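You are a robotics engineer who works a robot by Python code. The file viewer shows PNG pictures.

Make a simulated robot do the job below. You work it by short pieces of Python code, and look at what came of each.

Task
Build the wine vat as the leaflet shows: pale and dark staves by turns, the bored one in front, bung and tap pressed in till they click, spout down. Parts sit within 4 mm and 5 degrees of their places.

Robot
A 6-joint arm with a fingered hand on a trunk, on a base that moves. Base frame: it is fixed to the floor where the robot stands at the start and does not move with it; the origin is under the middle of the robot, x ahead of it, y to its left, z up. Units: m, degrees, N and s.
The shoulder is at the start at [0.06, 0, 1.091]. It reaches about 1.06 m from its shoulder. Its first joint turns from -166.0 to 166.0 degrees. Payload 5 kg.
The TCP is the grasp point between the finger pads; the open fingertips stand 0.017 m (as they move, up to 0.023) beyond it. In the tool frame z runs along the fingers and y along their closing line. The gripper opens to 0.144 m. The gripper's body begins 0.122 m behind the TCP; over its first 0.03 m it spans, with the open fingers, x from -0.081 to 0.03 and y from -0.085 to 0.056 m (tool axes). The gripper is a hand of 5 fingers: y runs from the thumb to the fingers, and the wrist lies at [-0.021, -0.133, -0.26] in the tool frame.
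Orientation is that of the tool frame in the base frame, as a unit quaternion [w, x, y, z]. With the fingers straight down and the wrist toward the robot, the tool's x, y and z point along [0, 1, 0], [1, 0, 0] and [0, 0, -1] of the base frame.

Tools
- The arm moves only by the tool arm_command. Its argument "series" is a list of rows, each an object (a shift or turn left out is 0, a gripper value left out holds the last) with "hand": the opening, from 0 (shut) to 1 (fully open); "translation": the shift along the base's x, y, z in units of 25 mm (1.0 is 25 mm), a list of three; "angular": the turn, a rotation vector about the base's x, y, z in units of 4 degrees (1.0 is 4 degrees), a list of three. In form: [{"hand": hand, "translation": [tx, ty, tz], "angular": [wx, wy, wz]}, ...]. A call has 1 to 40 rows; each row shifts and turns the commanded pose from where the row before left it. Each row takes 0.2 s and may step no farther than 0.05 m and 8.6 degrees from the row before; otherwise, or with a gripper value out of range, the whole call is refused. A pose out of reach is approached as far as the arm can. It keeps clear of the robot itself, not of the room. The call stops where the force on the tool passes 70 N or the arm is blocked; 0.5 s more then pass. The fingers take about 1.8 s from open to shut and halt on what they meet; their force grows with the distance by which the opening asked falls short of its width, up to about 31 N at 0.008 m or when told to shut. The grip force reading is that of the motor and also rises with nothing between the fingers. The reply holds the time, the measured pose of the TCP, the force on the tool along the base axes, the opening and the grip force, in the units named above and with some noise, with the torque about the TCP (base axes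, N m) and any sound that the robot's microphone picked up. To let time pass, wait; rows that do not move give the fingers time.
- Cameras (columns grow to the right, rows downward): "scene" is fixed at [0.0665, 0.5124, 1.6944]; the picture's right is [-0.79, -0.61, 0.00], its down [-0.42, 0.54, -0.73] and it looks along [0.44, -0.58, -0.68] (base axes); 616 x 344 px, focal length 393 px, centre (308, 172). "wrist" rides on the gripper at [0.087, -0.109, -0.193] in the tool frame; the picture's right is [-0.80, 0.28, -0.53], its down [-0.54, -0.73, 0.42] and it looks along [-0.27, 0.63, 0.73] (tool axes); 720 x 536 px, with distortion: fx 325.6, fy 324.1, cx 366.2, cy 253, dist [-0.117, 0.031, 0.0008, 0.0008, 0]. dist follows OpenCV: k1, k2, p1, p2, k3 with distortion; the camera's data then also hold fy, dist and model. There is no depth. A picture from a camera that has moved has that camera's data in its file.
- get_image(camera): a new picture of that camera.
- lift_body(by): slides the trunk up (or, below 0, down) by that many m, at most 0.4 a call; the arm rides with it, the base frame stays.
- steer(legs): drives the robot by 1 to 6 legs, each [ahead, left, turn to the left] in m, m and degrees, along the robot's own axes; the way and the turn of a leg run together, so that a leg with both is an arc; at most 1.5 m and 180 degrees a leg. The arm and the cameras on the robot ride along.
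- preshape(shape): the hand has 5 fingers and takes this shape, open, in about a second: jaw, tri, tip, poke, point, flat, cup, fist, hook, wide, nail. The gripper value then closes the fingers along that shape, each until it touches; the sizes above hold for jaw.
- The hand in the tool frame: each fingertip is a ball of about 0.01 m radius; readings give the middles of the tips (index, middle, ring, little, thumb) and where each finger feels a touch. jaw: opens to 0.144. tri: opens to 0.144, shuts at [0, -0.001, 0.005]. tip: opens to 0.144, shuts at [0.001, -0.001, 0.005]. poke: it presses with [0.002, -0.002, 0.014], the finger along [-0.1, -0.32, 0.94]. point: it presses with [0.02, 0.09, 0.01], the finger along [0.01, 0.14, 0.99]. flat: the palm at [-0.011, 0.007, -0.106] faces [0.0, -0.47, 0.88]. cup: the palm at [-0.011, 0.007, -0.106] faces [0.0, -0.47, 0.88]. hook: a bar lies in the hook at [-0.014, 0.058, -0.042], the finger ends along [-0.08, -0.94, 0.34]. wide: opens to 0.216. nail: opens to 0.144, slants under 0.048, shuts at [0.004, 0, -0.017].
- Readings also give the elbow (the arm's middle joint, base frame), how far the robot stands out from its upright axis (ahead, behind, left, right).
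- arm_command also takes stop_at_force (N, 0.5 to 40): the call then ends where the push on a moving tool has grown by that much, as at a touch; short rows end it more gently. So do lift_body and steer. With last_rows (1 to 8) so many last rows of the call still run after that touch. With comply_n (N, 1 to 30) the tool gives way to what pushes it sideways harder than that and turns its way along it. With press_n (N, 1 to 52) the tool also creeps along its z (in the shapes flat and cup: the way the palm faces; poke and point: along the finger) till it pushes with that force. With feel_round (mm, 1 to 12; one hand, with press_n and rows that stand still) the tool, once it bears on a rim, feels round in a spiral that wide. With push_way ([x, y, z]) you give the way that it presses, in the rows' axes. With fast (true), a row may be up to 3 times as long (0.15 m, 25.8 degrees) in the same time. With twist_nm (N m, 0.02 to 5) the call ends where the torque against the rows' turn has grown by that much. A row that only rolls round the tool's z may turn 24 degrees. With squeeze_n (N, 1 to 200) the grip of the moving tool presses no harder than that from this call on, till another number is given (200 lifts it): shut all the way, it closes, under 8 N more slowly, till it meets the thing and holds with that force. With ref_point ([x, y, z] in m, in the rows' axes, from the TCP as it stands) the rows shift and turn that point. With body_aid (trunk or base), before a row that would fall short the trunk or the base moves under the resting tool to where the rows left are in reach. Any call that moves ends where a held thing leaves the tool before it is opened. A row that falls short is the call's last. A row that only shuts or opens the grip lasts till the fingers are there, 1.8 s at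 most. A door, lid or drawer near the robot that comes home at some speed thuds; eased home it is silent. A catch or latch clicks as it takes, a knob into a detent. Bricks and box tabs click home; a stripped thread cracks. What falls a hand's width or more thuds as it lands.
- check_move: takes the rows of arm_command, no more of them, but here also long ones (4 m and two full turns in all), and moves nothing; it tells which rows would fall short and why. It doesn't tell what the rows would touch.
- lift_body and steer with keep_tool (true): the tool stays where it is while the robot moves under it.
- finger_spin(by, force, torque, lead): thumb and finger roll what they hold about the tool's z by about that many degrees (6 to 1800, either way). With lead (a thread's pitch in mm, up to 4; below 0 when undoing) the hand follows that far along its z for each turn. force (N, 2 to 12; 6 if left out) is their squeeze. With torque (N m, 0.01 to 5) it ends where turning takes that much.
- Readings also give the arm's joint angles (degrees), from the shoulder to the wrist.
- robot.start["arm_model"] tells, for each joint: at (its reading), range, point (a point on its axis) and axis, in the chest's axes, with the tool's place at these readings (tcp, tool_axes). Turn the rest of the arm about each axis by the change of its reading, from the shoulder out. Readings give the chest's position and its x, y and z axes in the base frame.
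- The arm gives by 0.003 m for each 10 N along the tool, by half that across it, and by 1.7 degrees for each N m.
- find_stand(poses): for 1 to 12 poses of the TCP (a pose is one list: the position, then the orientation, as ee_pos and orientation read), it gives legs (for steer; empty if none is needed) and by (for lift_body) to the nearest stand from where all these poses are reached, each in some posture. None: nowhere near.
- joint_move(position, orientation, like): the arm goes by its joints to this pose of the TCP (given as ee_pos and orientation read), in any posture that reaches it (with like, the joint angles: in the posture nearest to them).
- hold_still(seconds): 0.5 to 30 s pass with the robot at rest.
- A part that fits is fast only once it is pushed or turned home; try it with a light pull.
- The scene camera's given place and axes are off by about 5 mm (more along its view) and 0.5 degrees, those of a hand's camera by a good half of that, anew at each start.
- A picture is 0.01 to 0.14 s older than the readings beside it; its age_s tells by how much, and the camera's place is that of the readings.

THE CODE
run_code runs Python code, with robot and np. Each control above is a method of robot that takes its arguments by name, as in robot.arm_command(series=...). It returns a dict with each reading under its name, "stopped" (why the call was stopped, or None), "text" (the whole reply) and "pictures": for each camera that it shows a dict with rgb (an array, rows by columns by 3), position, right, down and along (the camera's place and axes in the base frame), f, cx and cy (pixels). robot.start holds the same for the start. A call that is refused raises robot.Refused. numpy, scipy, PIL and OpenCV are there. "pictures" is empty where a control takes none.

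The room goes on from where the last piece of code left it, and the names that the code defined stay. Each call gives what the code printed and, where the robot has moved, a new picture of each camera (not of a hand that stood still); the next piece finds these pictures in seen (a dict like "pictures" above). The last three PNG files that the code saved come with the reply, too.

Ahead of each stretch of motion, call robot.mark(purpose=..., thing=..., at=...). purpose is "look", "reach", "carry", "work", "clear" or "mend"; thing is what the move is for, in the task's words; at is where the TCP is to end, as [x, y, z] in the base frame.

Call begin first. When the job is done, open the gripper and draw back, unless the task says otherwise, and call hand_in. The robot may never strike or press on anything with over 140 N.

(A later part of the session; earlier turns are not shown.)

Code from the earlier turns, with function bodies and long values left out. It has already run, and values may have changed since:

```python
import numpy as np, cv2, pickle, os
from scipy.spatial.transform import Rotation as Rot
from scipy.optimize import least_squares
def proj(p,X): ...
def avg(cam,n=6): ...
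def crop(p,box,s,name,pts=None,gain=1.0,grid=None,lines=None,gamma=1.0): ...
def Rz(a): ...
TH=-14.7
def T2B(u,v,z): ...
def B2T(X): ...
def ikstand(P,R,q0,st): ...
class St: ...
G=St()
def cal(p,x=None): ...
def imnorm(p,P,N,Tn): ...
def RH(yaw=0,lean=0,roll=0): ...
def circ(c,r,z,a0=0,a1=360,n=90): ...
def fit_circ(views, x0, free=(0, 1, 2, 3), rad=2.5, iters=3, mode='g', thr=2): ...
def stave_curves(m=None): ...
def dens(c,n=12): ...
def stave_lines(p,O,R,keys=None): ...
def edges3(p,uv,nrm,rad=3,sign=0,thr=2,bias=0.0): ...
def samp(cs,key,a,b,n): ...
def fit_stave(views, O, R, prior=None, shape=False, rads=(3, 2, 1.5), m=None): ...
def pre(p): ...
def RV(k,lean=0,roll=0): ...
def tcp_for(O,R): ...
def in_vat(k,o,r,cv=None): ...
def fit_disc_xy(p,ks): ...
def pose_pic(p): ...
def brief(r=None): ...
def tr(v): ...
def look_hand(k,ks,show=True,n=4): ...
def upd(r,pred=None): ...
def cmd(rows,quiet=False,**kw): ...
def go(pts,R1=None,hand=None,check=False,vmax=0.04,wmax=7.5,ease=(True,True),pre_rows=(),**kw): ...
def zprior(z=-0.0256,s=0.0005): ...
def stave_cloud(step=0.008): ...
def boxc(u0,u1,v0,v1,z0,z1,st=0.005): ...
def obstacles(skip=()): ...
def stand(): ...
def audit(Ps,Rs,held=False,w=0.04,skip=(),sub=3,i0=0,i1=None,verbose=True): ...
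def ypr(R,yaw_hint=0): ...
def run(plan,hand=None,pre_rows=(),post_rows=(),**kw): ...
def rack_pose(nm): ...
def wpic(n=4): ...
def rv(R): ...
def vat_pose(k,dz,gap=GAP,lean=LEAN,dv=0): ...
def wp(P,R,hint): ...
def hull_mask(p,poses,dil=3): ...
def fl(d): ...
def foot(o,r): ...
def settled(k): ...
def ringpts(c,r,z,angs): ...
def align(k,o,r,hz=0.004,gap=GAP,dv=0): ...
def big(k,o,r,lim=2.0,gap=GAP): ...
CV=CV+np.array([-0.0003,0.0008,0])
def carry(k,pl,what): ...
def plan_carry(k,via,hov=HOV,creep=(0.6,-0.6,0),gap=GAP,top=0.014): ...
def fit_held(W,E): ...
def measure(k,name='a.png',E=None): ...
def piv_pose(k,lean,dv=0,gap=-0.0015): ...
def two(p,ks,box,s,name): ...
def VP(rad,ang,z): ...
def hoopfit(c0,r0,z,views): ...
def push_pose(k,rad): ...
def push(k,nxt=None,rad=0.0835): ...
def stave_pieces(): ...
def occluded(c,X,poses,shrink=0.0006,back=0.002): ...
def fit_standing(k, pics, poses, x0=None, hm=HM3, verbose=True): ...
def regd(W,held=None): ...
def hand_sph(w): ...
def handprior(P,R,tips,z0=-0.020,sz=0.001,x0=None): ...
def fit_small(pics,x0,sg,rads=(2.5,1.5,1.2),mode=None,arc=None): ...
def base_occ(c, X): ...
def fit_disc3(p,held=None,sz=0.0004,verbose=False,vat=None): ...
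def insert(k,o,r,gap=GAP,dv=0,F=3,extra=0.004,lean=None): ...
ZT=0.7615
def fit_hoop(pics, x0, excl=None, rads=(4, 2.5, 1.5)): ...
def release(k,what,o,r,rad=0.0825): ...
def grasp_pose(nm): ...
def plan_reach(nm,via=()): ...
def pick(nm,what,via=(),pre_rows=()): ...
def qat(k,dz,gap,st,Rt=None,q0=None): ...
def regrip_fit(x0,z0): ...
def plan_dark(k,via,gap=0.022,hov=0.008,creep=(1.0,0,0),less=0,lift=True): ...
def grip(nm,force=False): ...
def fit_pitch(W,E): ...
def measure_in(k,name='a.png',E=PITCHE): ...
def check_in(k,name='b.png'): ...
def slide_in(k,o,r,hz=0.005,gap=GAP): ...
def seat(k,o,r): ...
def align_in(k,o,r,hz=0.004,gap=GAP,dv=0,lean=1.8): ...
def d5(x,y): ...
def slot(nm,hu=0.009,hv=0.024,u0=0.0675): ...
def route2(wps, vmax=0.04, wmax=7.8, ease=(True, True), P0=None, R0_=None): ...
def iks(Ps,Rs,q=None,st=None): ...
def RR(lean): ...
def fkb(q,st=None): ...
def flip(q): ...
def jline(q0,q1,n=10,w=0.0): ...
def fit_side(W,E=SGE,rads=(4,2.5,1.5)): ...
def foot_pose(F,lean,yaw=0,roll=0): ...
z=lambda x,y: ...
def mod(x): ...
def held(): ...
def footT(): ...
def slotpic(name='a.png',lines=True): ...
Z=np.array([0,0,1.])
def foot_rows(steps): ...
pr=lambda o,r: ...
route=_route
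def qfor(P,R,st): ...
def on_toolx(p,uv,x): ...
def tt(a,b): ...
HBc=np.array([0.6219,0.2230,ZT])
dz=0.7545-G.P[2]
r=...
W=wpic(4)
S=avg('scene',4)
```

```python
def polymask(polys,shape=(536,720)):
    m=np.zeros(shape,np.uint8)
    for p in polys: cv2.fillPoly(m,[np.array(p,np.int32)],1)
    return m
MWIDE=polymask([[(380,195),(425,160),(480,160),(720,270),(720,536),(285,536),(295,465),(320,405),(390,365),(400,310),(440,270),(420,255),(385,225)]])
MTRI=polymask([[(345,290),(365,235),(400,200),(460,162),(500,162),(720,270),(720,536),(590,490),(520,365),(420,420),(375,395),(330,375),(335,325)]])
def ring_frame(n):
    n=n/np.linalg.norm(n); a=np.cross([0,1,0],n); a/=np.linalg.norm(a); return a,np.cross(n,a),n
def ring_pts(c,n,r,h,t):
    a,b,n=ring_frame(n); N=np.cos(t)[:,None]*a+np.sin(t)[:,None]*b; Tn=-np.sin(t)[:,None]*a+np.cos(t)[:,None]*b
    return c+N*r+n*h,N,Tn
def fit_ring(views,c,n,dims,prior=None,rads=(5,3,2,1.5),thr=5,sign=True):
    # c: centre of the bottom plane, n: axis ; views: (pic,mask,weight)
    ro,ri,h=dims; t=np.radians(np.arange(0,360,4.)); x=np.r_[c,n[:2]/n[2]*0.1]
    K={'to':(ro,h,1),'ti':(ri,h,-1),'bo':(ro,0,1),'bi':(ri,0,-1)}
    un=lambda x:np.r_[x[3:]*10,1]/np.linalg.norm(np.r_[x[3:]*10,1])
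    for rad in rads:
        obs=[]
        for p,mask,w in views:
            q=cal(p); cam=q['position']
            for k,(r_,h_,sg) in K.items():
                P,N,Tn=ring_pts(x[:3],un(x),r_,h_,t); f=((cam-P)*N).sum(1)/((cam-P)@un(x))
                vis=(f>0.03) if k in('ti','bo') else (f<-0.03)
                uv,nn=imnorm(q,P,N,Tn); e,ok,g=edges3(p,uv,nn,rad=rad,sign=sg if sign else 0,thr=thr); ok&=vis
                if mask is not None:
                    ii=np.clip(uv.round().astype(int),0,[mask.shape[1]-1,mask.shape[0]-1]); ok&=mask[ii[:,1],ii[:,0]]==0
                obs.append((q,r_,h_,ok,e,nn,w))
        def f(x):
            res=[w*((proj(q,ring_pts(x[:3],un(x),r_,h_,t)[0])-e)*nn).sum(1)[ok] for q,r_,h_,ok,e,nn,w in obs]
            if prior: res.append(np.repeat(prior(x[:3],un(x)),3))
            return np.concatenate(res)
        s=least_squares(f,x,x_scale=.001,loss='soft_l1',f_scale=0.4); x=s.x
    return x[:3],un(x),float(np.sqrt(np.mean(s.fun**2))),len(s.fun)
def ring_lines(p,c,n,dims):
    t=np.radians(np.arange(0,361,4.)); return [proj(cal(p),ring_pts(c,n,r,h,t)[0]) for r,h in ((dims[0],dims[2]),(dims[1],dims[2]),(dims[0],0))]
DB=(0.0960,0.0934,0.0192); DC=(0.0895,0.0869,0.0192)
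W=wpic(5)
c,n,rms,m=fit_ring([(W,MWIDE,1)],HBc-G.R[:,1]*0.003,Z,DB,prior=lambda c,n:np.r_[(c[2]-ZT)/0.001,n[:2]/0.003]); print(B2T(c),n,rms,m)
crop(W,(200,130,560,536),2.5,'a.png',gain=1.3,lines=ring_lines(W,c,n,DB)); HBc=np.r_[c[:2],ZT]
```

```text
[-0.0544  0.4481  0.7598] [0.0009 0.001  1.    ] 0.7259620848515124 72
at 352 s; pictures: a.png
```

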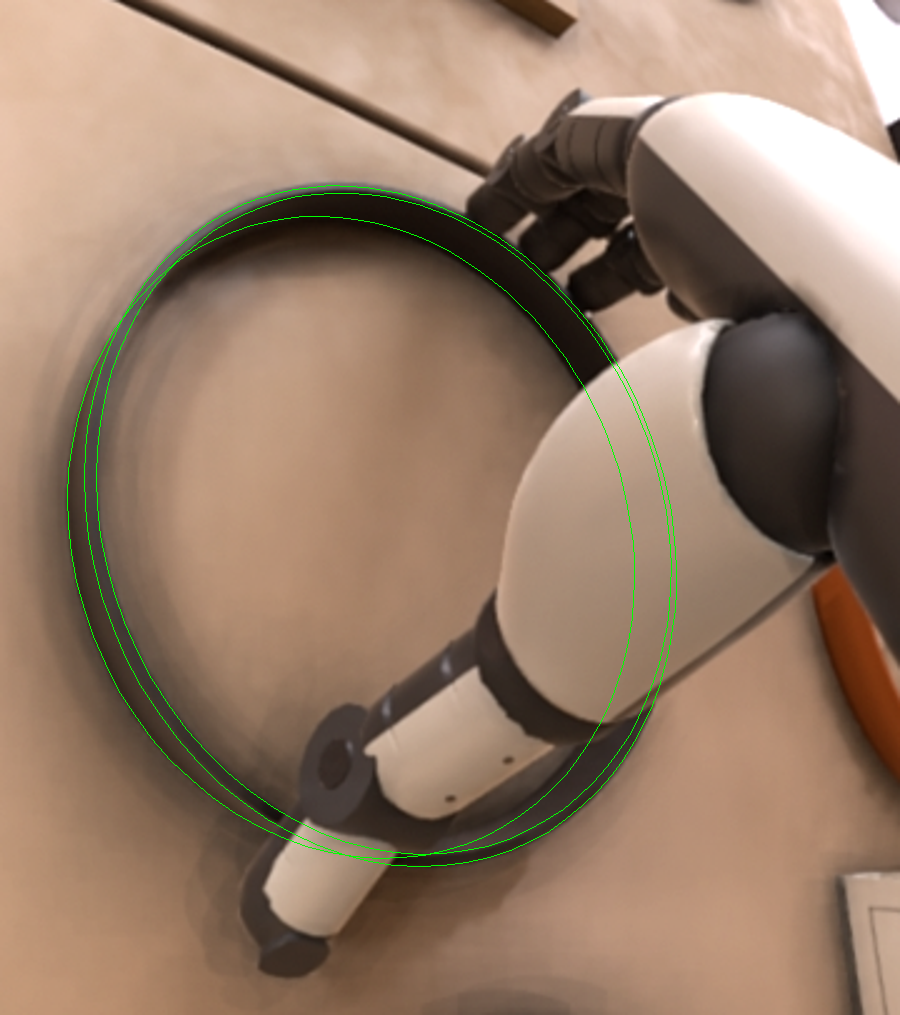

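```python
Rh=RH(75); Pg=HBc-Rh[:,1]*(0.0947-0.0012); Pg[2]=0.7785
robot.mark(purpose='mend',thing='black hoop',at=Pg.tolist())
r=go([G.P+Z*0.02,G.P+Z*0.05-Rh[:,1]*0.045],Rh,pre_rows=[{'hand':0.97}])
if r['stopped']:
    print('stale stop'); r=go([G.P+Z*0.02,G.P+Z*0.05-Rh[:,1]*0.045],Rh,pre_rows=[{'hand':0.97}])
assert not r['stopped']
r=upd(robot.preshape(shape='tri'))
r=go([Pg+Z*0.04,Pg+Z*0.012],Rh,hand=0.22,vmax=0.015); assert not r['stopped']; print(r['fingertips'])
W=wpic(5)
c,n,rms,m=fit_ring([(W,MTRI,1)],HBc,Z,DB,prior=lambda c,n:np.r_[(c[2]-ZT)/0.001,n[:2]/0.003],rads=(3,2,1.5)); print(B2T(c),n,rms,m,'in tool',G.R.T@(c-G.P))
crop(W,(200,100,500,420),3.5,'a.png',gain=1.3,lines=ring_lines(W,c,n,DB))
```

```text
t 354.6 stop None T [-0.071   0.4043  0.8212] F [0.1, 0.2, 0.5]  M [0.0, 0.01, 0.02] w 0.2087 ff 0.1 q [-3, 18, 0, 125, 57, 39, -124]
   err mm [ 0.1 -0.5  0.2] deg [ 0.08 -0.07 -0.1 ] rows 5
t 357.6 stop None T [-0.0788  0.3577  0.7901] F [0.2, 0.1, -0.8]  M [-0.02, -0.02, -0.01] w 0.035 ff 1.2 q [3, 20, 0, 129, 61, 40, -136]
   err mm [-0.2 -0.1 -0.4] deg [ 0.04 -0.01  0.09] rows 7
[[0.0118, 0.0262, 0.0058], [-0.0133, 0.0277, 0.0055], [-0.0356, -0.0094, -0.0796], [-0.0521, -0.0116, -0.0877], [-0.0001, -0.0288, 0.0032]]
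[-0.054   0.4471  0.7614] [-0.0003  0.0002  1.    ] 0.47724676002024324 62 in tool [-0.001   0.0928  0.0288]
at 358 s; pictures: scene, wrist, a.png
```

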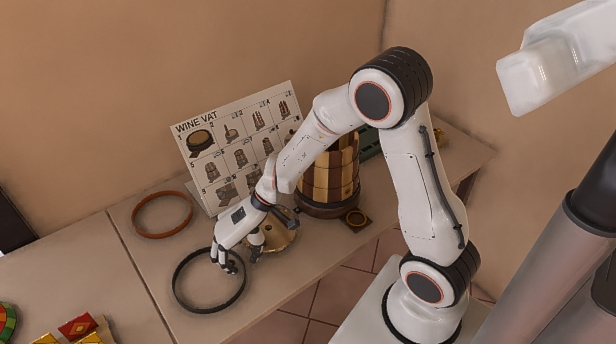

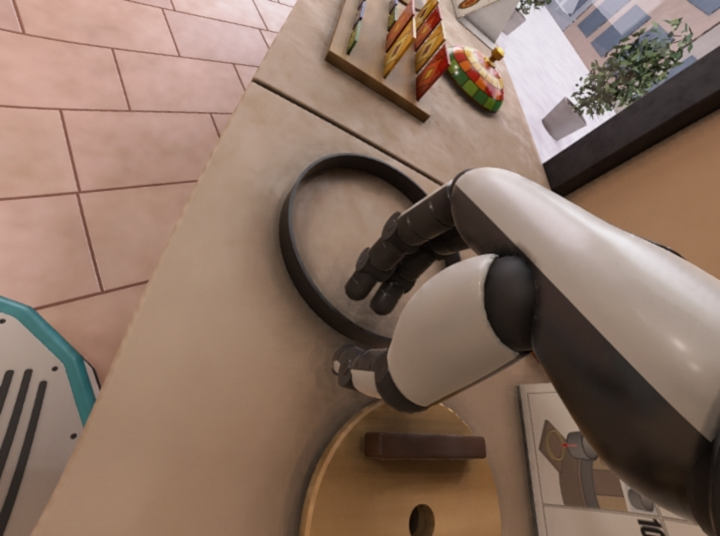

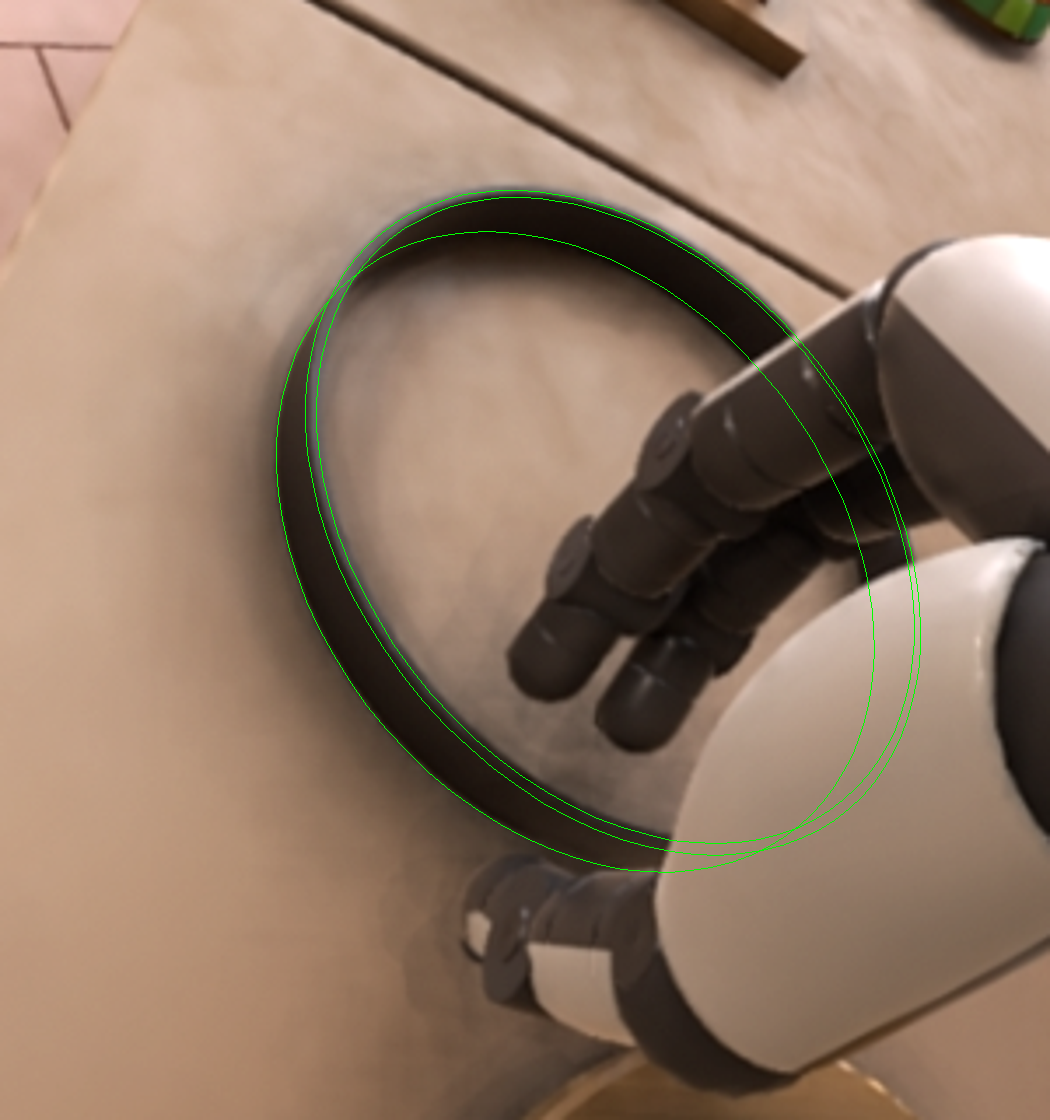

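```python
dz=0.7783-G.P[2]
r=cmd([{'translation':tr(Z*dz*f)} for f in (0.35,0.3,0.2,0.15)],stop_at_force=2.5)
r=cmd([{'hand':0.0},{}],squeeze_n=200); print(r['fingertips'],r.get('touch'))
G.hc=G.R.T@(np.r_[c[:2],ZT]-G.P); G.hn=G.R.T@Z
robot.mark(purpose='carry',thing='black hoop',at=T2B(-0.067,-0.067,1.015).tolist())
r=go([G.P+Z*0.045],RH(75,-8),vmax=0.012,wmax=2); print(r['fingertips'],r.get('touch'))
W=wpic(5); S=avg('scene',4); crop(S,(150,190,290,330),6,'b.png',gain=1.2)
crop(W,(200,100,500,420),3.5,'a.png',gain=1.3,lines=ring_lines(W,G.P+G.R@G.hc,G.R@G.hn,DB))
```

```text
t 359.2 stop stopped in row 4: the force on the tool changed by as much as was asked; the commanded pose now lies on the row's line, as far along as the tool got T [-0.0789  0.3578  0.7783] F [0.2, -0.2, 0.4]  M [-0.02, 0.01, 0.0] w 0.032 ff 0.0 q [3, 22, 0, 129, 63, 40, -138]
    {'stopped in row 4': "the force on the tool changed by as much as was asked; the commanded pose now lies on the row's line, as far along as the tool got"}
   err mm [-0.   0.2  0. ] deg [ 0.   -0.    0.15] rows 4
t 361.1 stop None T [-0.0789  0.3578  0.7783] F [-0.4, -0.7, -0.3] [-0.01, 0.07, 0.38] M [0.14, 0.07, -0.04] w 0.0 ff 31.7 q [3, 22, 0, 129, 63, 40, -138]
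   err mm [-0.  -0.1  0. ] deg [ 0.01  0.   -0.03] rows 2
[[0.0116, 0.0072, 0.0057], [-0.0124, 0.0078, 0.0054], [-0.0363, -0.0102, -0.0824], [-0.0518, -0.0103, -0.0912], [-0.0003, -0.0105, 0.0033]] [[0.0115, -0.0005, 0.0054], [-0.0141, 0.0005, 0.0052], None, None, [0.0, -0.0026, 0.0038]]
t 362.8 stop None T [-0.0787  0.3581  0.8228] F [0.2, 1.2, -1.7]  M [-0.19, 0.14, 0.03] w 0.0 ff 31.3 q [7, 17, 0, 131, 64, 49, -145]
   err mm [ 0.3  0.3 -0.6] deg [-0.15  0.04  0.1 ] rows 6
[[0.0116, 0.0072, 0.0057], [-0.015, 0.0097, 0.0058], [-0.036, -0.0063, -0.0932], [-0.053, -0.008, -0.0988], [-0.0008, -0.0097, 0.0041]] [[0.0125, 0.0025, 0.0025], [-0.0167, 0.0039, 0.0031], None, None, [0.0, -0.0022, 0.0064]]
at 363 s; pictures: scene, wrist, b.png, a.png
```

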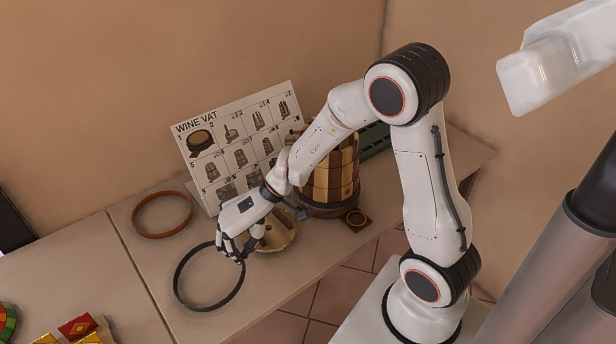

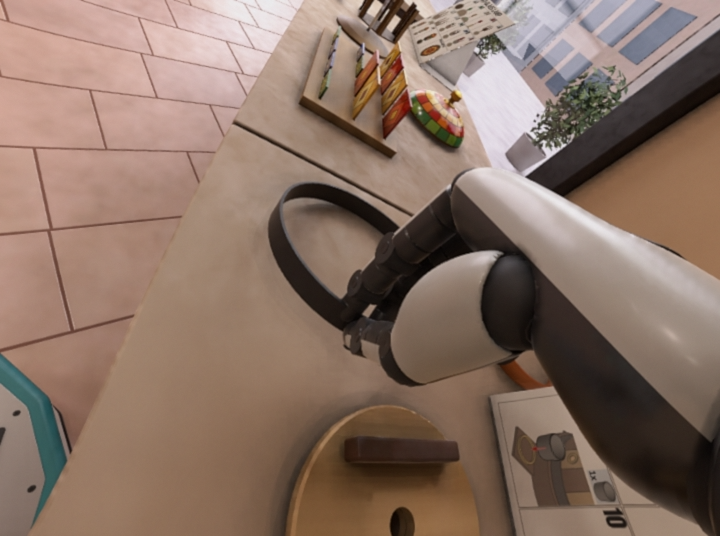

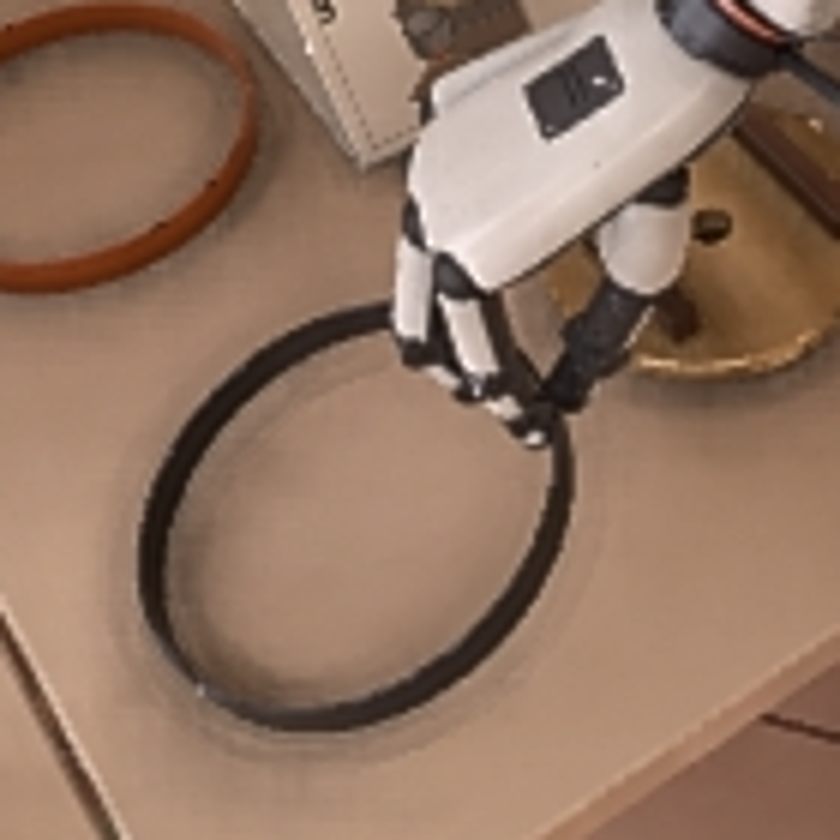

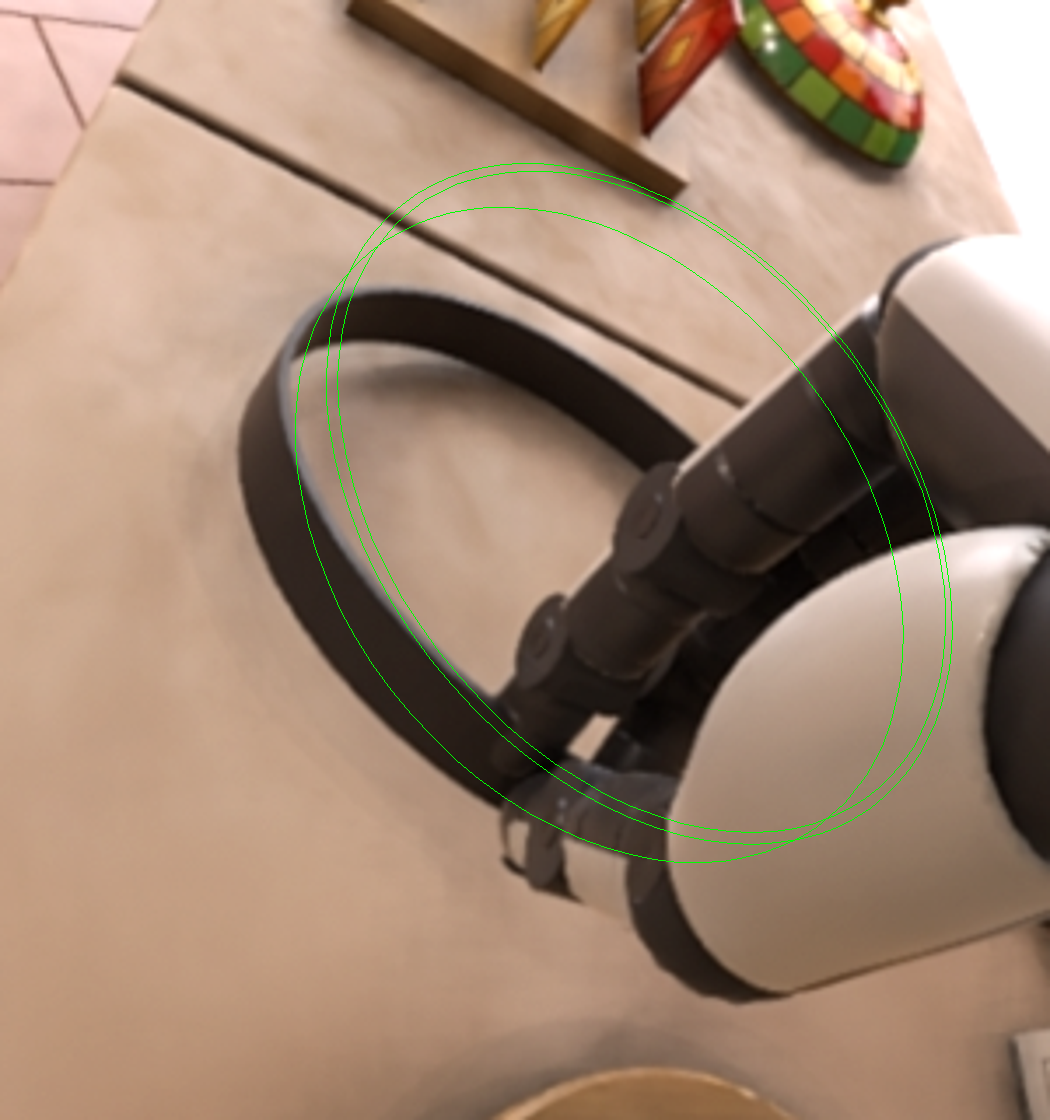

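```python
def ring_in_hand(droop,dims,sway=0,zc=0.0075):
    M=Rot.from_rotvec(np.radians([droop,0,sway])).as_matrix(); piv=np.array([0,-0.0008,0.0045])
    return piv+M@np.array([0,(dims[0]+dims[1])/2,zc+0.003]),M@np.array([0,0,-1.])
def hprior(dims):
    rm=(dims[0]+dims[1])/2
    def pr(c,n):
        ct=G.R.T@(c-G.P); nt=G.R.T@n; d=np.array([0,-0.0008,0.0045])-ct; h=d@nt
        return np.r_[(np.linalg.norm(d-nt*h)-rm)/0.0008,(h-0.0105)/0.0025]
    return pr
def hoop_fit(W,dims,S=None,rads=(4,2.5,1.5),name='a.png',sign=True):
    views=[(W,MTRI,1)]
    c,n,rms,m=fit_ring(views,G.P+G.R@G.hc,G.R@G.hn,dims,prior=hprior(dims),rads=rads,sign=sign)
    G.hc=G.R.T@(c-G.P); G.hn=G.R.T@n; d=np.array([0,-0.0008,0.0045])-G.hc
    print('hoop in hand',(G.hc*1e3).round(1),'droop %.1f side tilt %.1f grip h %.1f'%(np.degrees(np.arctan2(G.hn[1],-G.hn[2])),np.degrees(np.arcsin(G.hn[0])),d@G.hn*1e3),'rms %.2f'%rms,m,'| T',B2T(c).round(4),'tilt',np.degrees(np.arcsin(Rz(-TH)@n)[:2]).round(1))
    if name: crop(W,(220,130,460,400),4,name,gain=1.4,gamma=0.75,lines=ring_lines(W,c,n,dims))
    return c,n
G.hc,G.hn=ring_in_hand(19,DB)
c,n=hoop_fit(W,DB,rads=(6,4,2.5,1.5))
crop(S,(150,190,290,330),6,'b.png',gain=1.2,lines=ring_lines(S,c,n,DB))
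```

```text
hoop in hand [ 2.2 83.1 50. ] droop 20.9 side tilt 1.3 grip h 12.6 rms 0.40 86 | T [-0.0579  0.4448  0.7845] tilt [ 2.  12.9]
at 363 s; pictures: a.png, b.png
```

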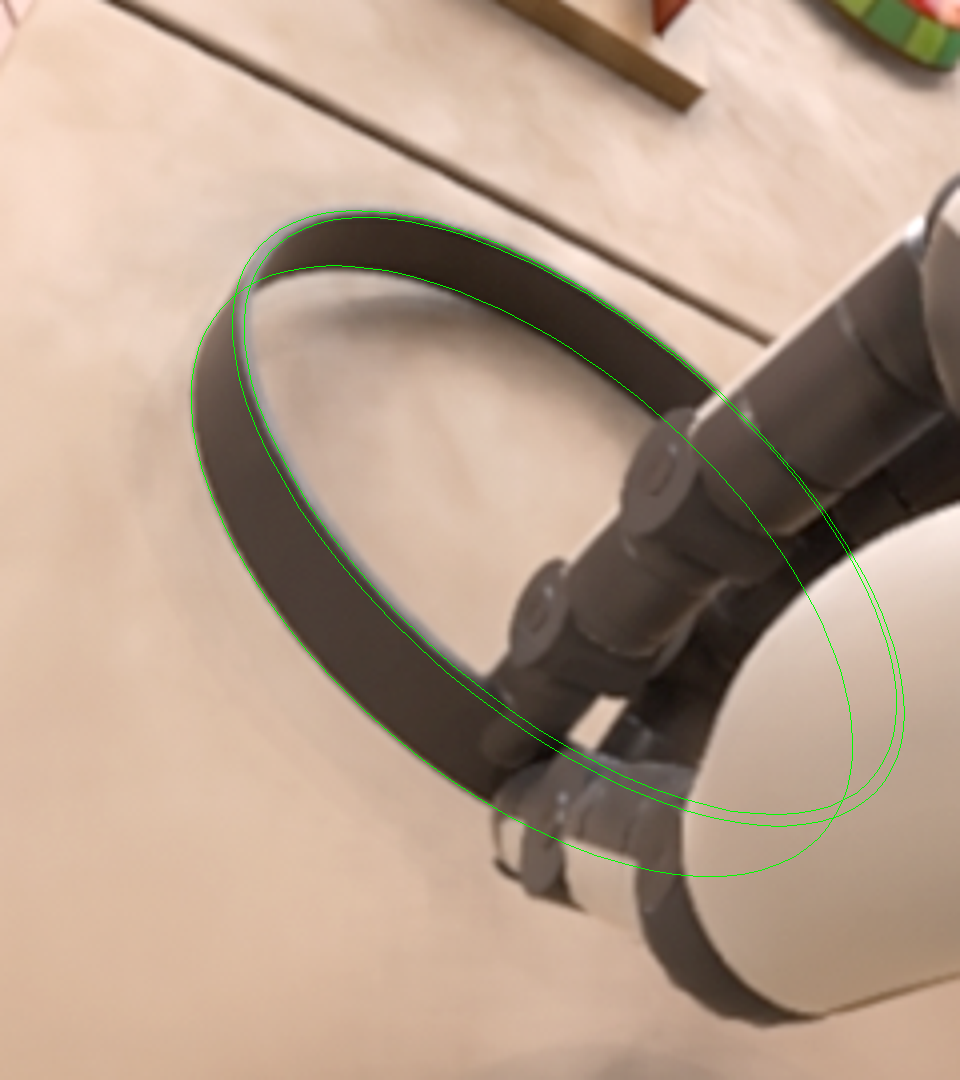

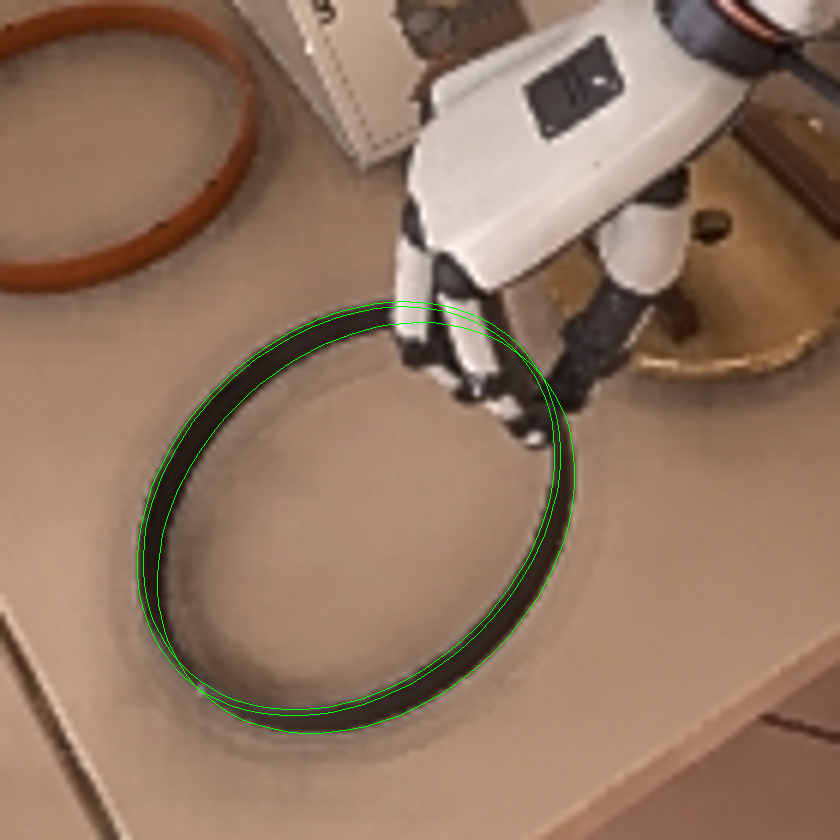

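```python
def fit_ring(views,c,n,dims,prior=None,rads=(5,3,2,1.5),thr=5,sign=True,light_top=True):
    ro,ri,h=dims; t=np.radians(np.arange(0,360,4.)); x=np.r_[c,n[:2]/n[2]*0.1]
    K={'to':(ro,h,1),'ti':(ro if light_top else ri,h,-1),'bo':(ro,0,1),'bi':(ri,0,-1)}
    un=lambda x:np.r_[x[3:]*10,1]/np.linalg.norm(np.r_[x[3:]*10,1])
    for rad in rads:
        obs=[]
        for p,mask,w in views:
            q=cal(p); cam=q['position']
            for k,(r_,h_,sg) in K.items():
                if k=='to' and light_top: r_=(ro+ri)/2
                P,N,Tn=ring_pts(x[:3],un(x),r_,h_,t); f=((cam-P)*N).sum(1)/((cam-P)@un(x))
                vis=(f>0.05) if k in('ti','bo') else (f<-0.05)
                uv,nn=imnorm(q,P,N,Tn); e,ok,g=edges3(p,uv,nn,rad=rad,sign=sg if sign else 0,thr=thr); ok&=vis
                if mask is not None:
                    ii=np.clip(uv.round().astype(int),0,[mask.shape[1]-1,mask.shape[0]-1]); ok&=mask[ii[:,1],ii[:,0]]==0
                obs.append((q,r_,h_,ok,e,nn,w))
        def f(x):
            res=[w*((proj(q,ring_pts(x[:3],un(x),r_,h_,t)[0])-e)*nn).sum(1)[ok] for q,r_,h_,ok,e,nn,w in obs]
            if prior: res.append(np.repeat(prior(x[:3],un(x)),3))
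            return np.concatenate(res)
        s=least_squares(f,x,x_scale=.001,loss='soft_l1',f_scale=0.4); x=s.x
    return x[:3],un(x),float(np.sqrt(np.mean(s.fun**2))),len(s.fun)
c,n=hoop_fit(W,DB,rads=(3,2,1.5))
def hoop_pose(C,yaw,tilt=0):
    # TCP pose that puts the held hoop's bottom centre at C, far side lower by tilt
    d=np.array([np.cos(np.radians(TH+yaw)),np.sin(np.radians(TH+yaw)),0]); nw=Z*np.cos(np.radians(tilt))+d*np.sin(np.radians(tilt))
    R=RH(yaw,-np.degrees(np.arctan2(G.hn[1],-G.hn[2]))+tilt); a=np.cross(R@G.hn,nw); R=Rot.from_rotvec(a).as_matrix()@R
    return C-R@G.hc,R
CVz=lambda z:np.array([CV[0],CV[1],z])
q0=np.array(G.r['joint angles'])
for yaw in (30,45,60,75):
    P,R=hoop_pose(CVz(1.0),yaw); print(yaw,B2T(P).round(3),ikstand(P,R,np.array([50,15,0,110,30,70,-120.]),stand())[0].round())
P1,R1=hoop_pose(CVz(1.035),50)
pl=route([(T2B(-0.082,0.345,0.89),73,-19,0),(T2B(-0.09,0.24,1.02),66,-22,0),(T2B(-0.085,0.09,1.068),58,-22,0),(P1,)+tuple(ypr(R1,50))],vmax=0.03,wmax=4)
print(iks(pl[0],pl[1])[::3].round(),len(pl[0]))
tree,lab=obstacles()
for P,R in list(zip(pl[0],pl[1]))[::2]:
    X=ring_pts(P+R@G.hc,R@G.hn,0.096,0,np.radians(np.arange(0,360,10)))[0]; d,j=tree.query(X); print(round(d.min()*1e3),lab[j[d.argmin()]],end=' | ')
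```

```text
hoop in hand [ 1.7 82.8 50.1] droop 20.9 side tilt 0.3 grip h 12.7 rms 0.71 91 | T [-0.0575  0.4444  0.7844] tilt [ 3.  12.7]
30 [-0.083 -0.049  1.017] [  69.   -1.    0.  126.   42.   81. -141.]
45 [-0.068 -0.069  1.017] [  68.   11.    0.  112.   30.   95. -151.]
60 [-0.048 -0.083  1.017] [  65.   22.    0.   96.   17.  110. -160.]
75 [-0.025 -0.092  1.017] [  61.   34.    0.   79.    2.  127. -172.]
[[   8.   17.    0.  131.   64.   49. -146.    0.]
 [  13.   12.    0.  134.   65.   59. -153.    0.]
 [  20.    1.    0.  136.   57.   68. -148.    0.]
 [  31.   -7.    0.  134.   46.   79. -143.    0.]
 [  42.   -9.    0.  130.   36.   89. -144.    0.]
 [  53.   -5.    0.  123.   30.   98. -147.    0.]
 [  62.    3.    0.  114.   26.  102. -151.    0.]
 [  67.   12.    0.  105.   24.  104. -151.    0.]] 23
32 lid | 39 lid | 75 lid | 125 lid | 170 lid | 149 k-3 | 98 k-3 | 56 k-3 | 46 k-2 | 44 k0 | 37 k1 | 33 k4 |
at 363 s; pictures: a.png
```

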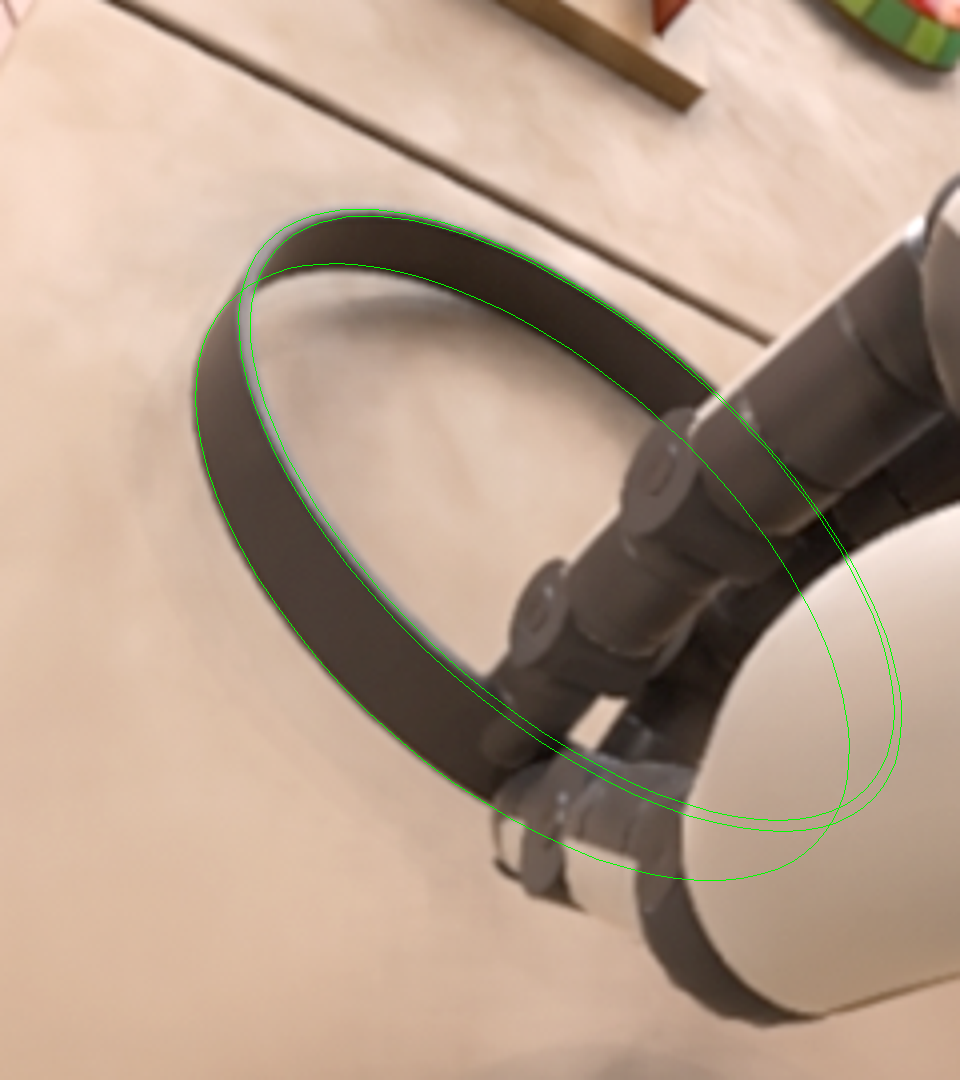

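```python
r=run(route([(T2B(-0.08,0.35,0.865),73,-21,0)],vmax=0.015,wmax=3.5)); print(r['fingertips'],r['touch']); assert not r['stopped']
W=wpic(4); c,n=hoop_fit(W,DB,rads=(6,4,2.5,1.5))
```

```text
t 364.4 stop None T [-0.08    0.3499  0.8651] F [1.1, 0.2, -2.9]  M [-0.23, 0.11, 0.01] w 0.0 ff 30.7 q [16, 14, 0, 136, 68, 65, -162]
   err mm [ 0.  -0.1  0.1] deg [ 0.08 -0.09  0.05] rows 6
[[0.0116, 0.0072, 0.0057], [-0.015, 0.0097, 0.0058], [-0.036, -0.0063, -0.0932], [-0.053, -0.008, -0.0988], [-0.0008, -0.0097, 0.0041]] [[0.0133, 0.0018, 0.0017], [-0.0166, 0.0042, 0.003], None, None, [-0.0007, -0.0019, 0.0072]]
hoop in hand [ 0.6 81.1 53.4] droop 22.8 side tilt 0.5 grip h 13.3 rms 0.57 84 | T [-0.0529  0.4409  0.8445] tilt [-0.   1.8]
at 364 s; pictures: scene, wrist, a.png
```

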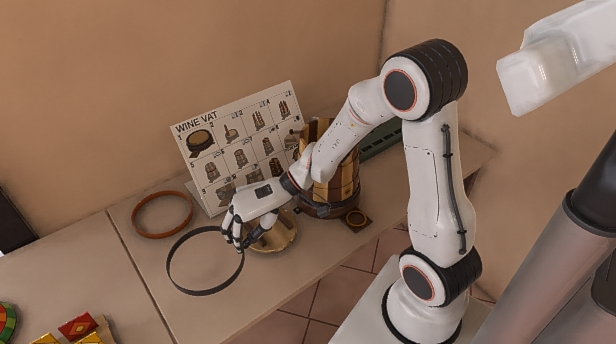

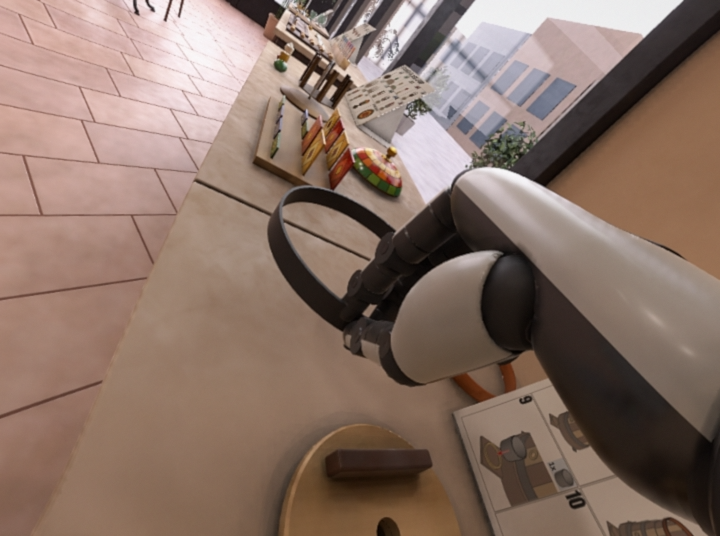

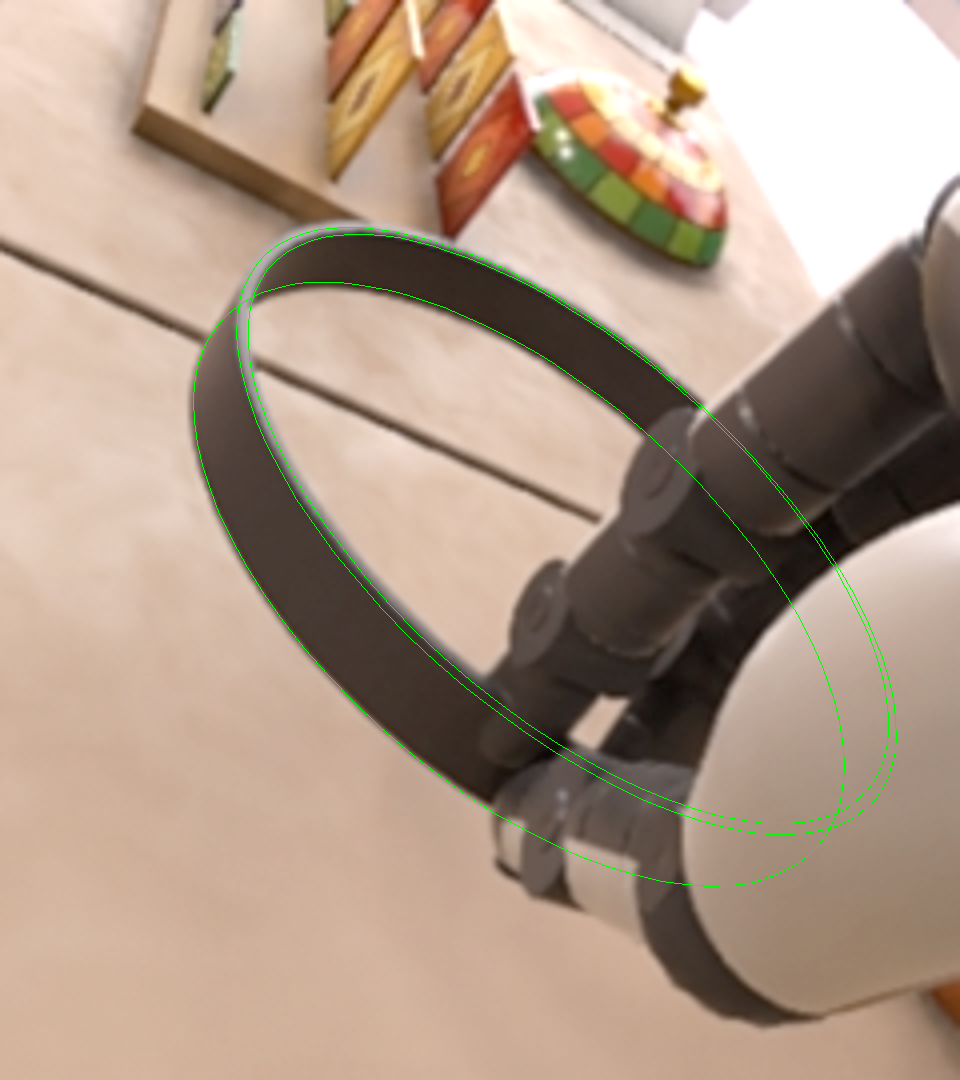

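```python
P1,R1=hoop_pose(CVz(1.034),40,tilt=-1.5)
pl=route([(T2B(-0.088,0.315,0.93),68,-24,0),(T2B(-0.095,0.22,1.03),60,-24.5,0),(T2B(-0.092,0.08,1.068),50,-24.5,0),(P1,)+tuple(ypr(R1,40))],vmax=0.032,wmax=4)
Q=iks(pl[0],pl[1]); print(Q[::3].round(),len(pl[0])); assert Q[:,6].min()>-168
r=run(pl); print(r['fingertips'],r['touch']); assert not r['stopped']
W=wpic(5); WB_1=W; c,n=hoop_fit(W,DB,rads=(6,4,2.5,1.5))
S=avg('scene',4); crop(S,(270,70,400,220),7,'b.png',gain=1.3,lines=ring_lines(S,c,n,DB))
```

```text
[[  16.   14.    0.  136.   68.   64. -161.    0.]
 [  22.    4.    0.  139.   63.   69. -156.    0.]
 [  31.   -8.    0.  139.   52.   76. -146.    0.]
 [  44.  -12.    0.  135.   42.   86. -143.    0.]
 [  57.   -9.    0.  128.   35.   94. -146.    0.]
 [  66.   -1.    0.  121.   33.   97. -148.    0.]
 [  70.    6.    0.  115.   33.   96. -149.    0.]] 19
t 368.5 stop None T [-0.0756 -0.0629  1.0499] F [0.2, 1.3, -2.4]  M [-0.07, 0.21, -0.01] w 0.0 ff 30.8 q [70, 6, 0, 115, 33, 96, -148]
   err mm [-0.9 -0.4  0.7] deg [ 0.22  0.04 -0.04] rows 18
[[0.0188, 0.0058, 0.0063], [-0.0104, 0.0094, 0.005], [-0.036, -0.0063, -0.0932], [-0.053, -0.008, -0.0988], [0.003, -0.0101, 0.0033]] [[0.0186, 0.0017, 0.0011], [-0.0115, 0.0033, 0.0024], None, None, [0.0034, -0.0026, 0.0074]]
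hoop in hand [ 6.8 83.1 49. ] droop 21.7 side tilt 1.6 grip h 10.1 rms 0.66 71 | T [-0.0066  0.004   1.0397] tilt [-2.6 -1. ]
at 368 s; pictures: scene, wrist, a.png, b.png
```

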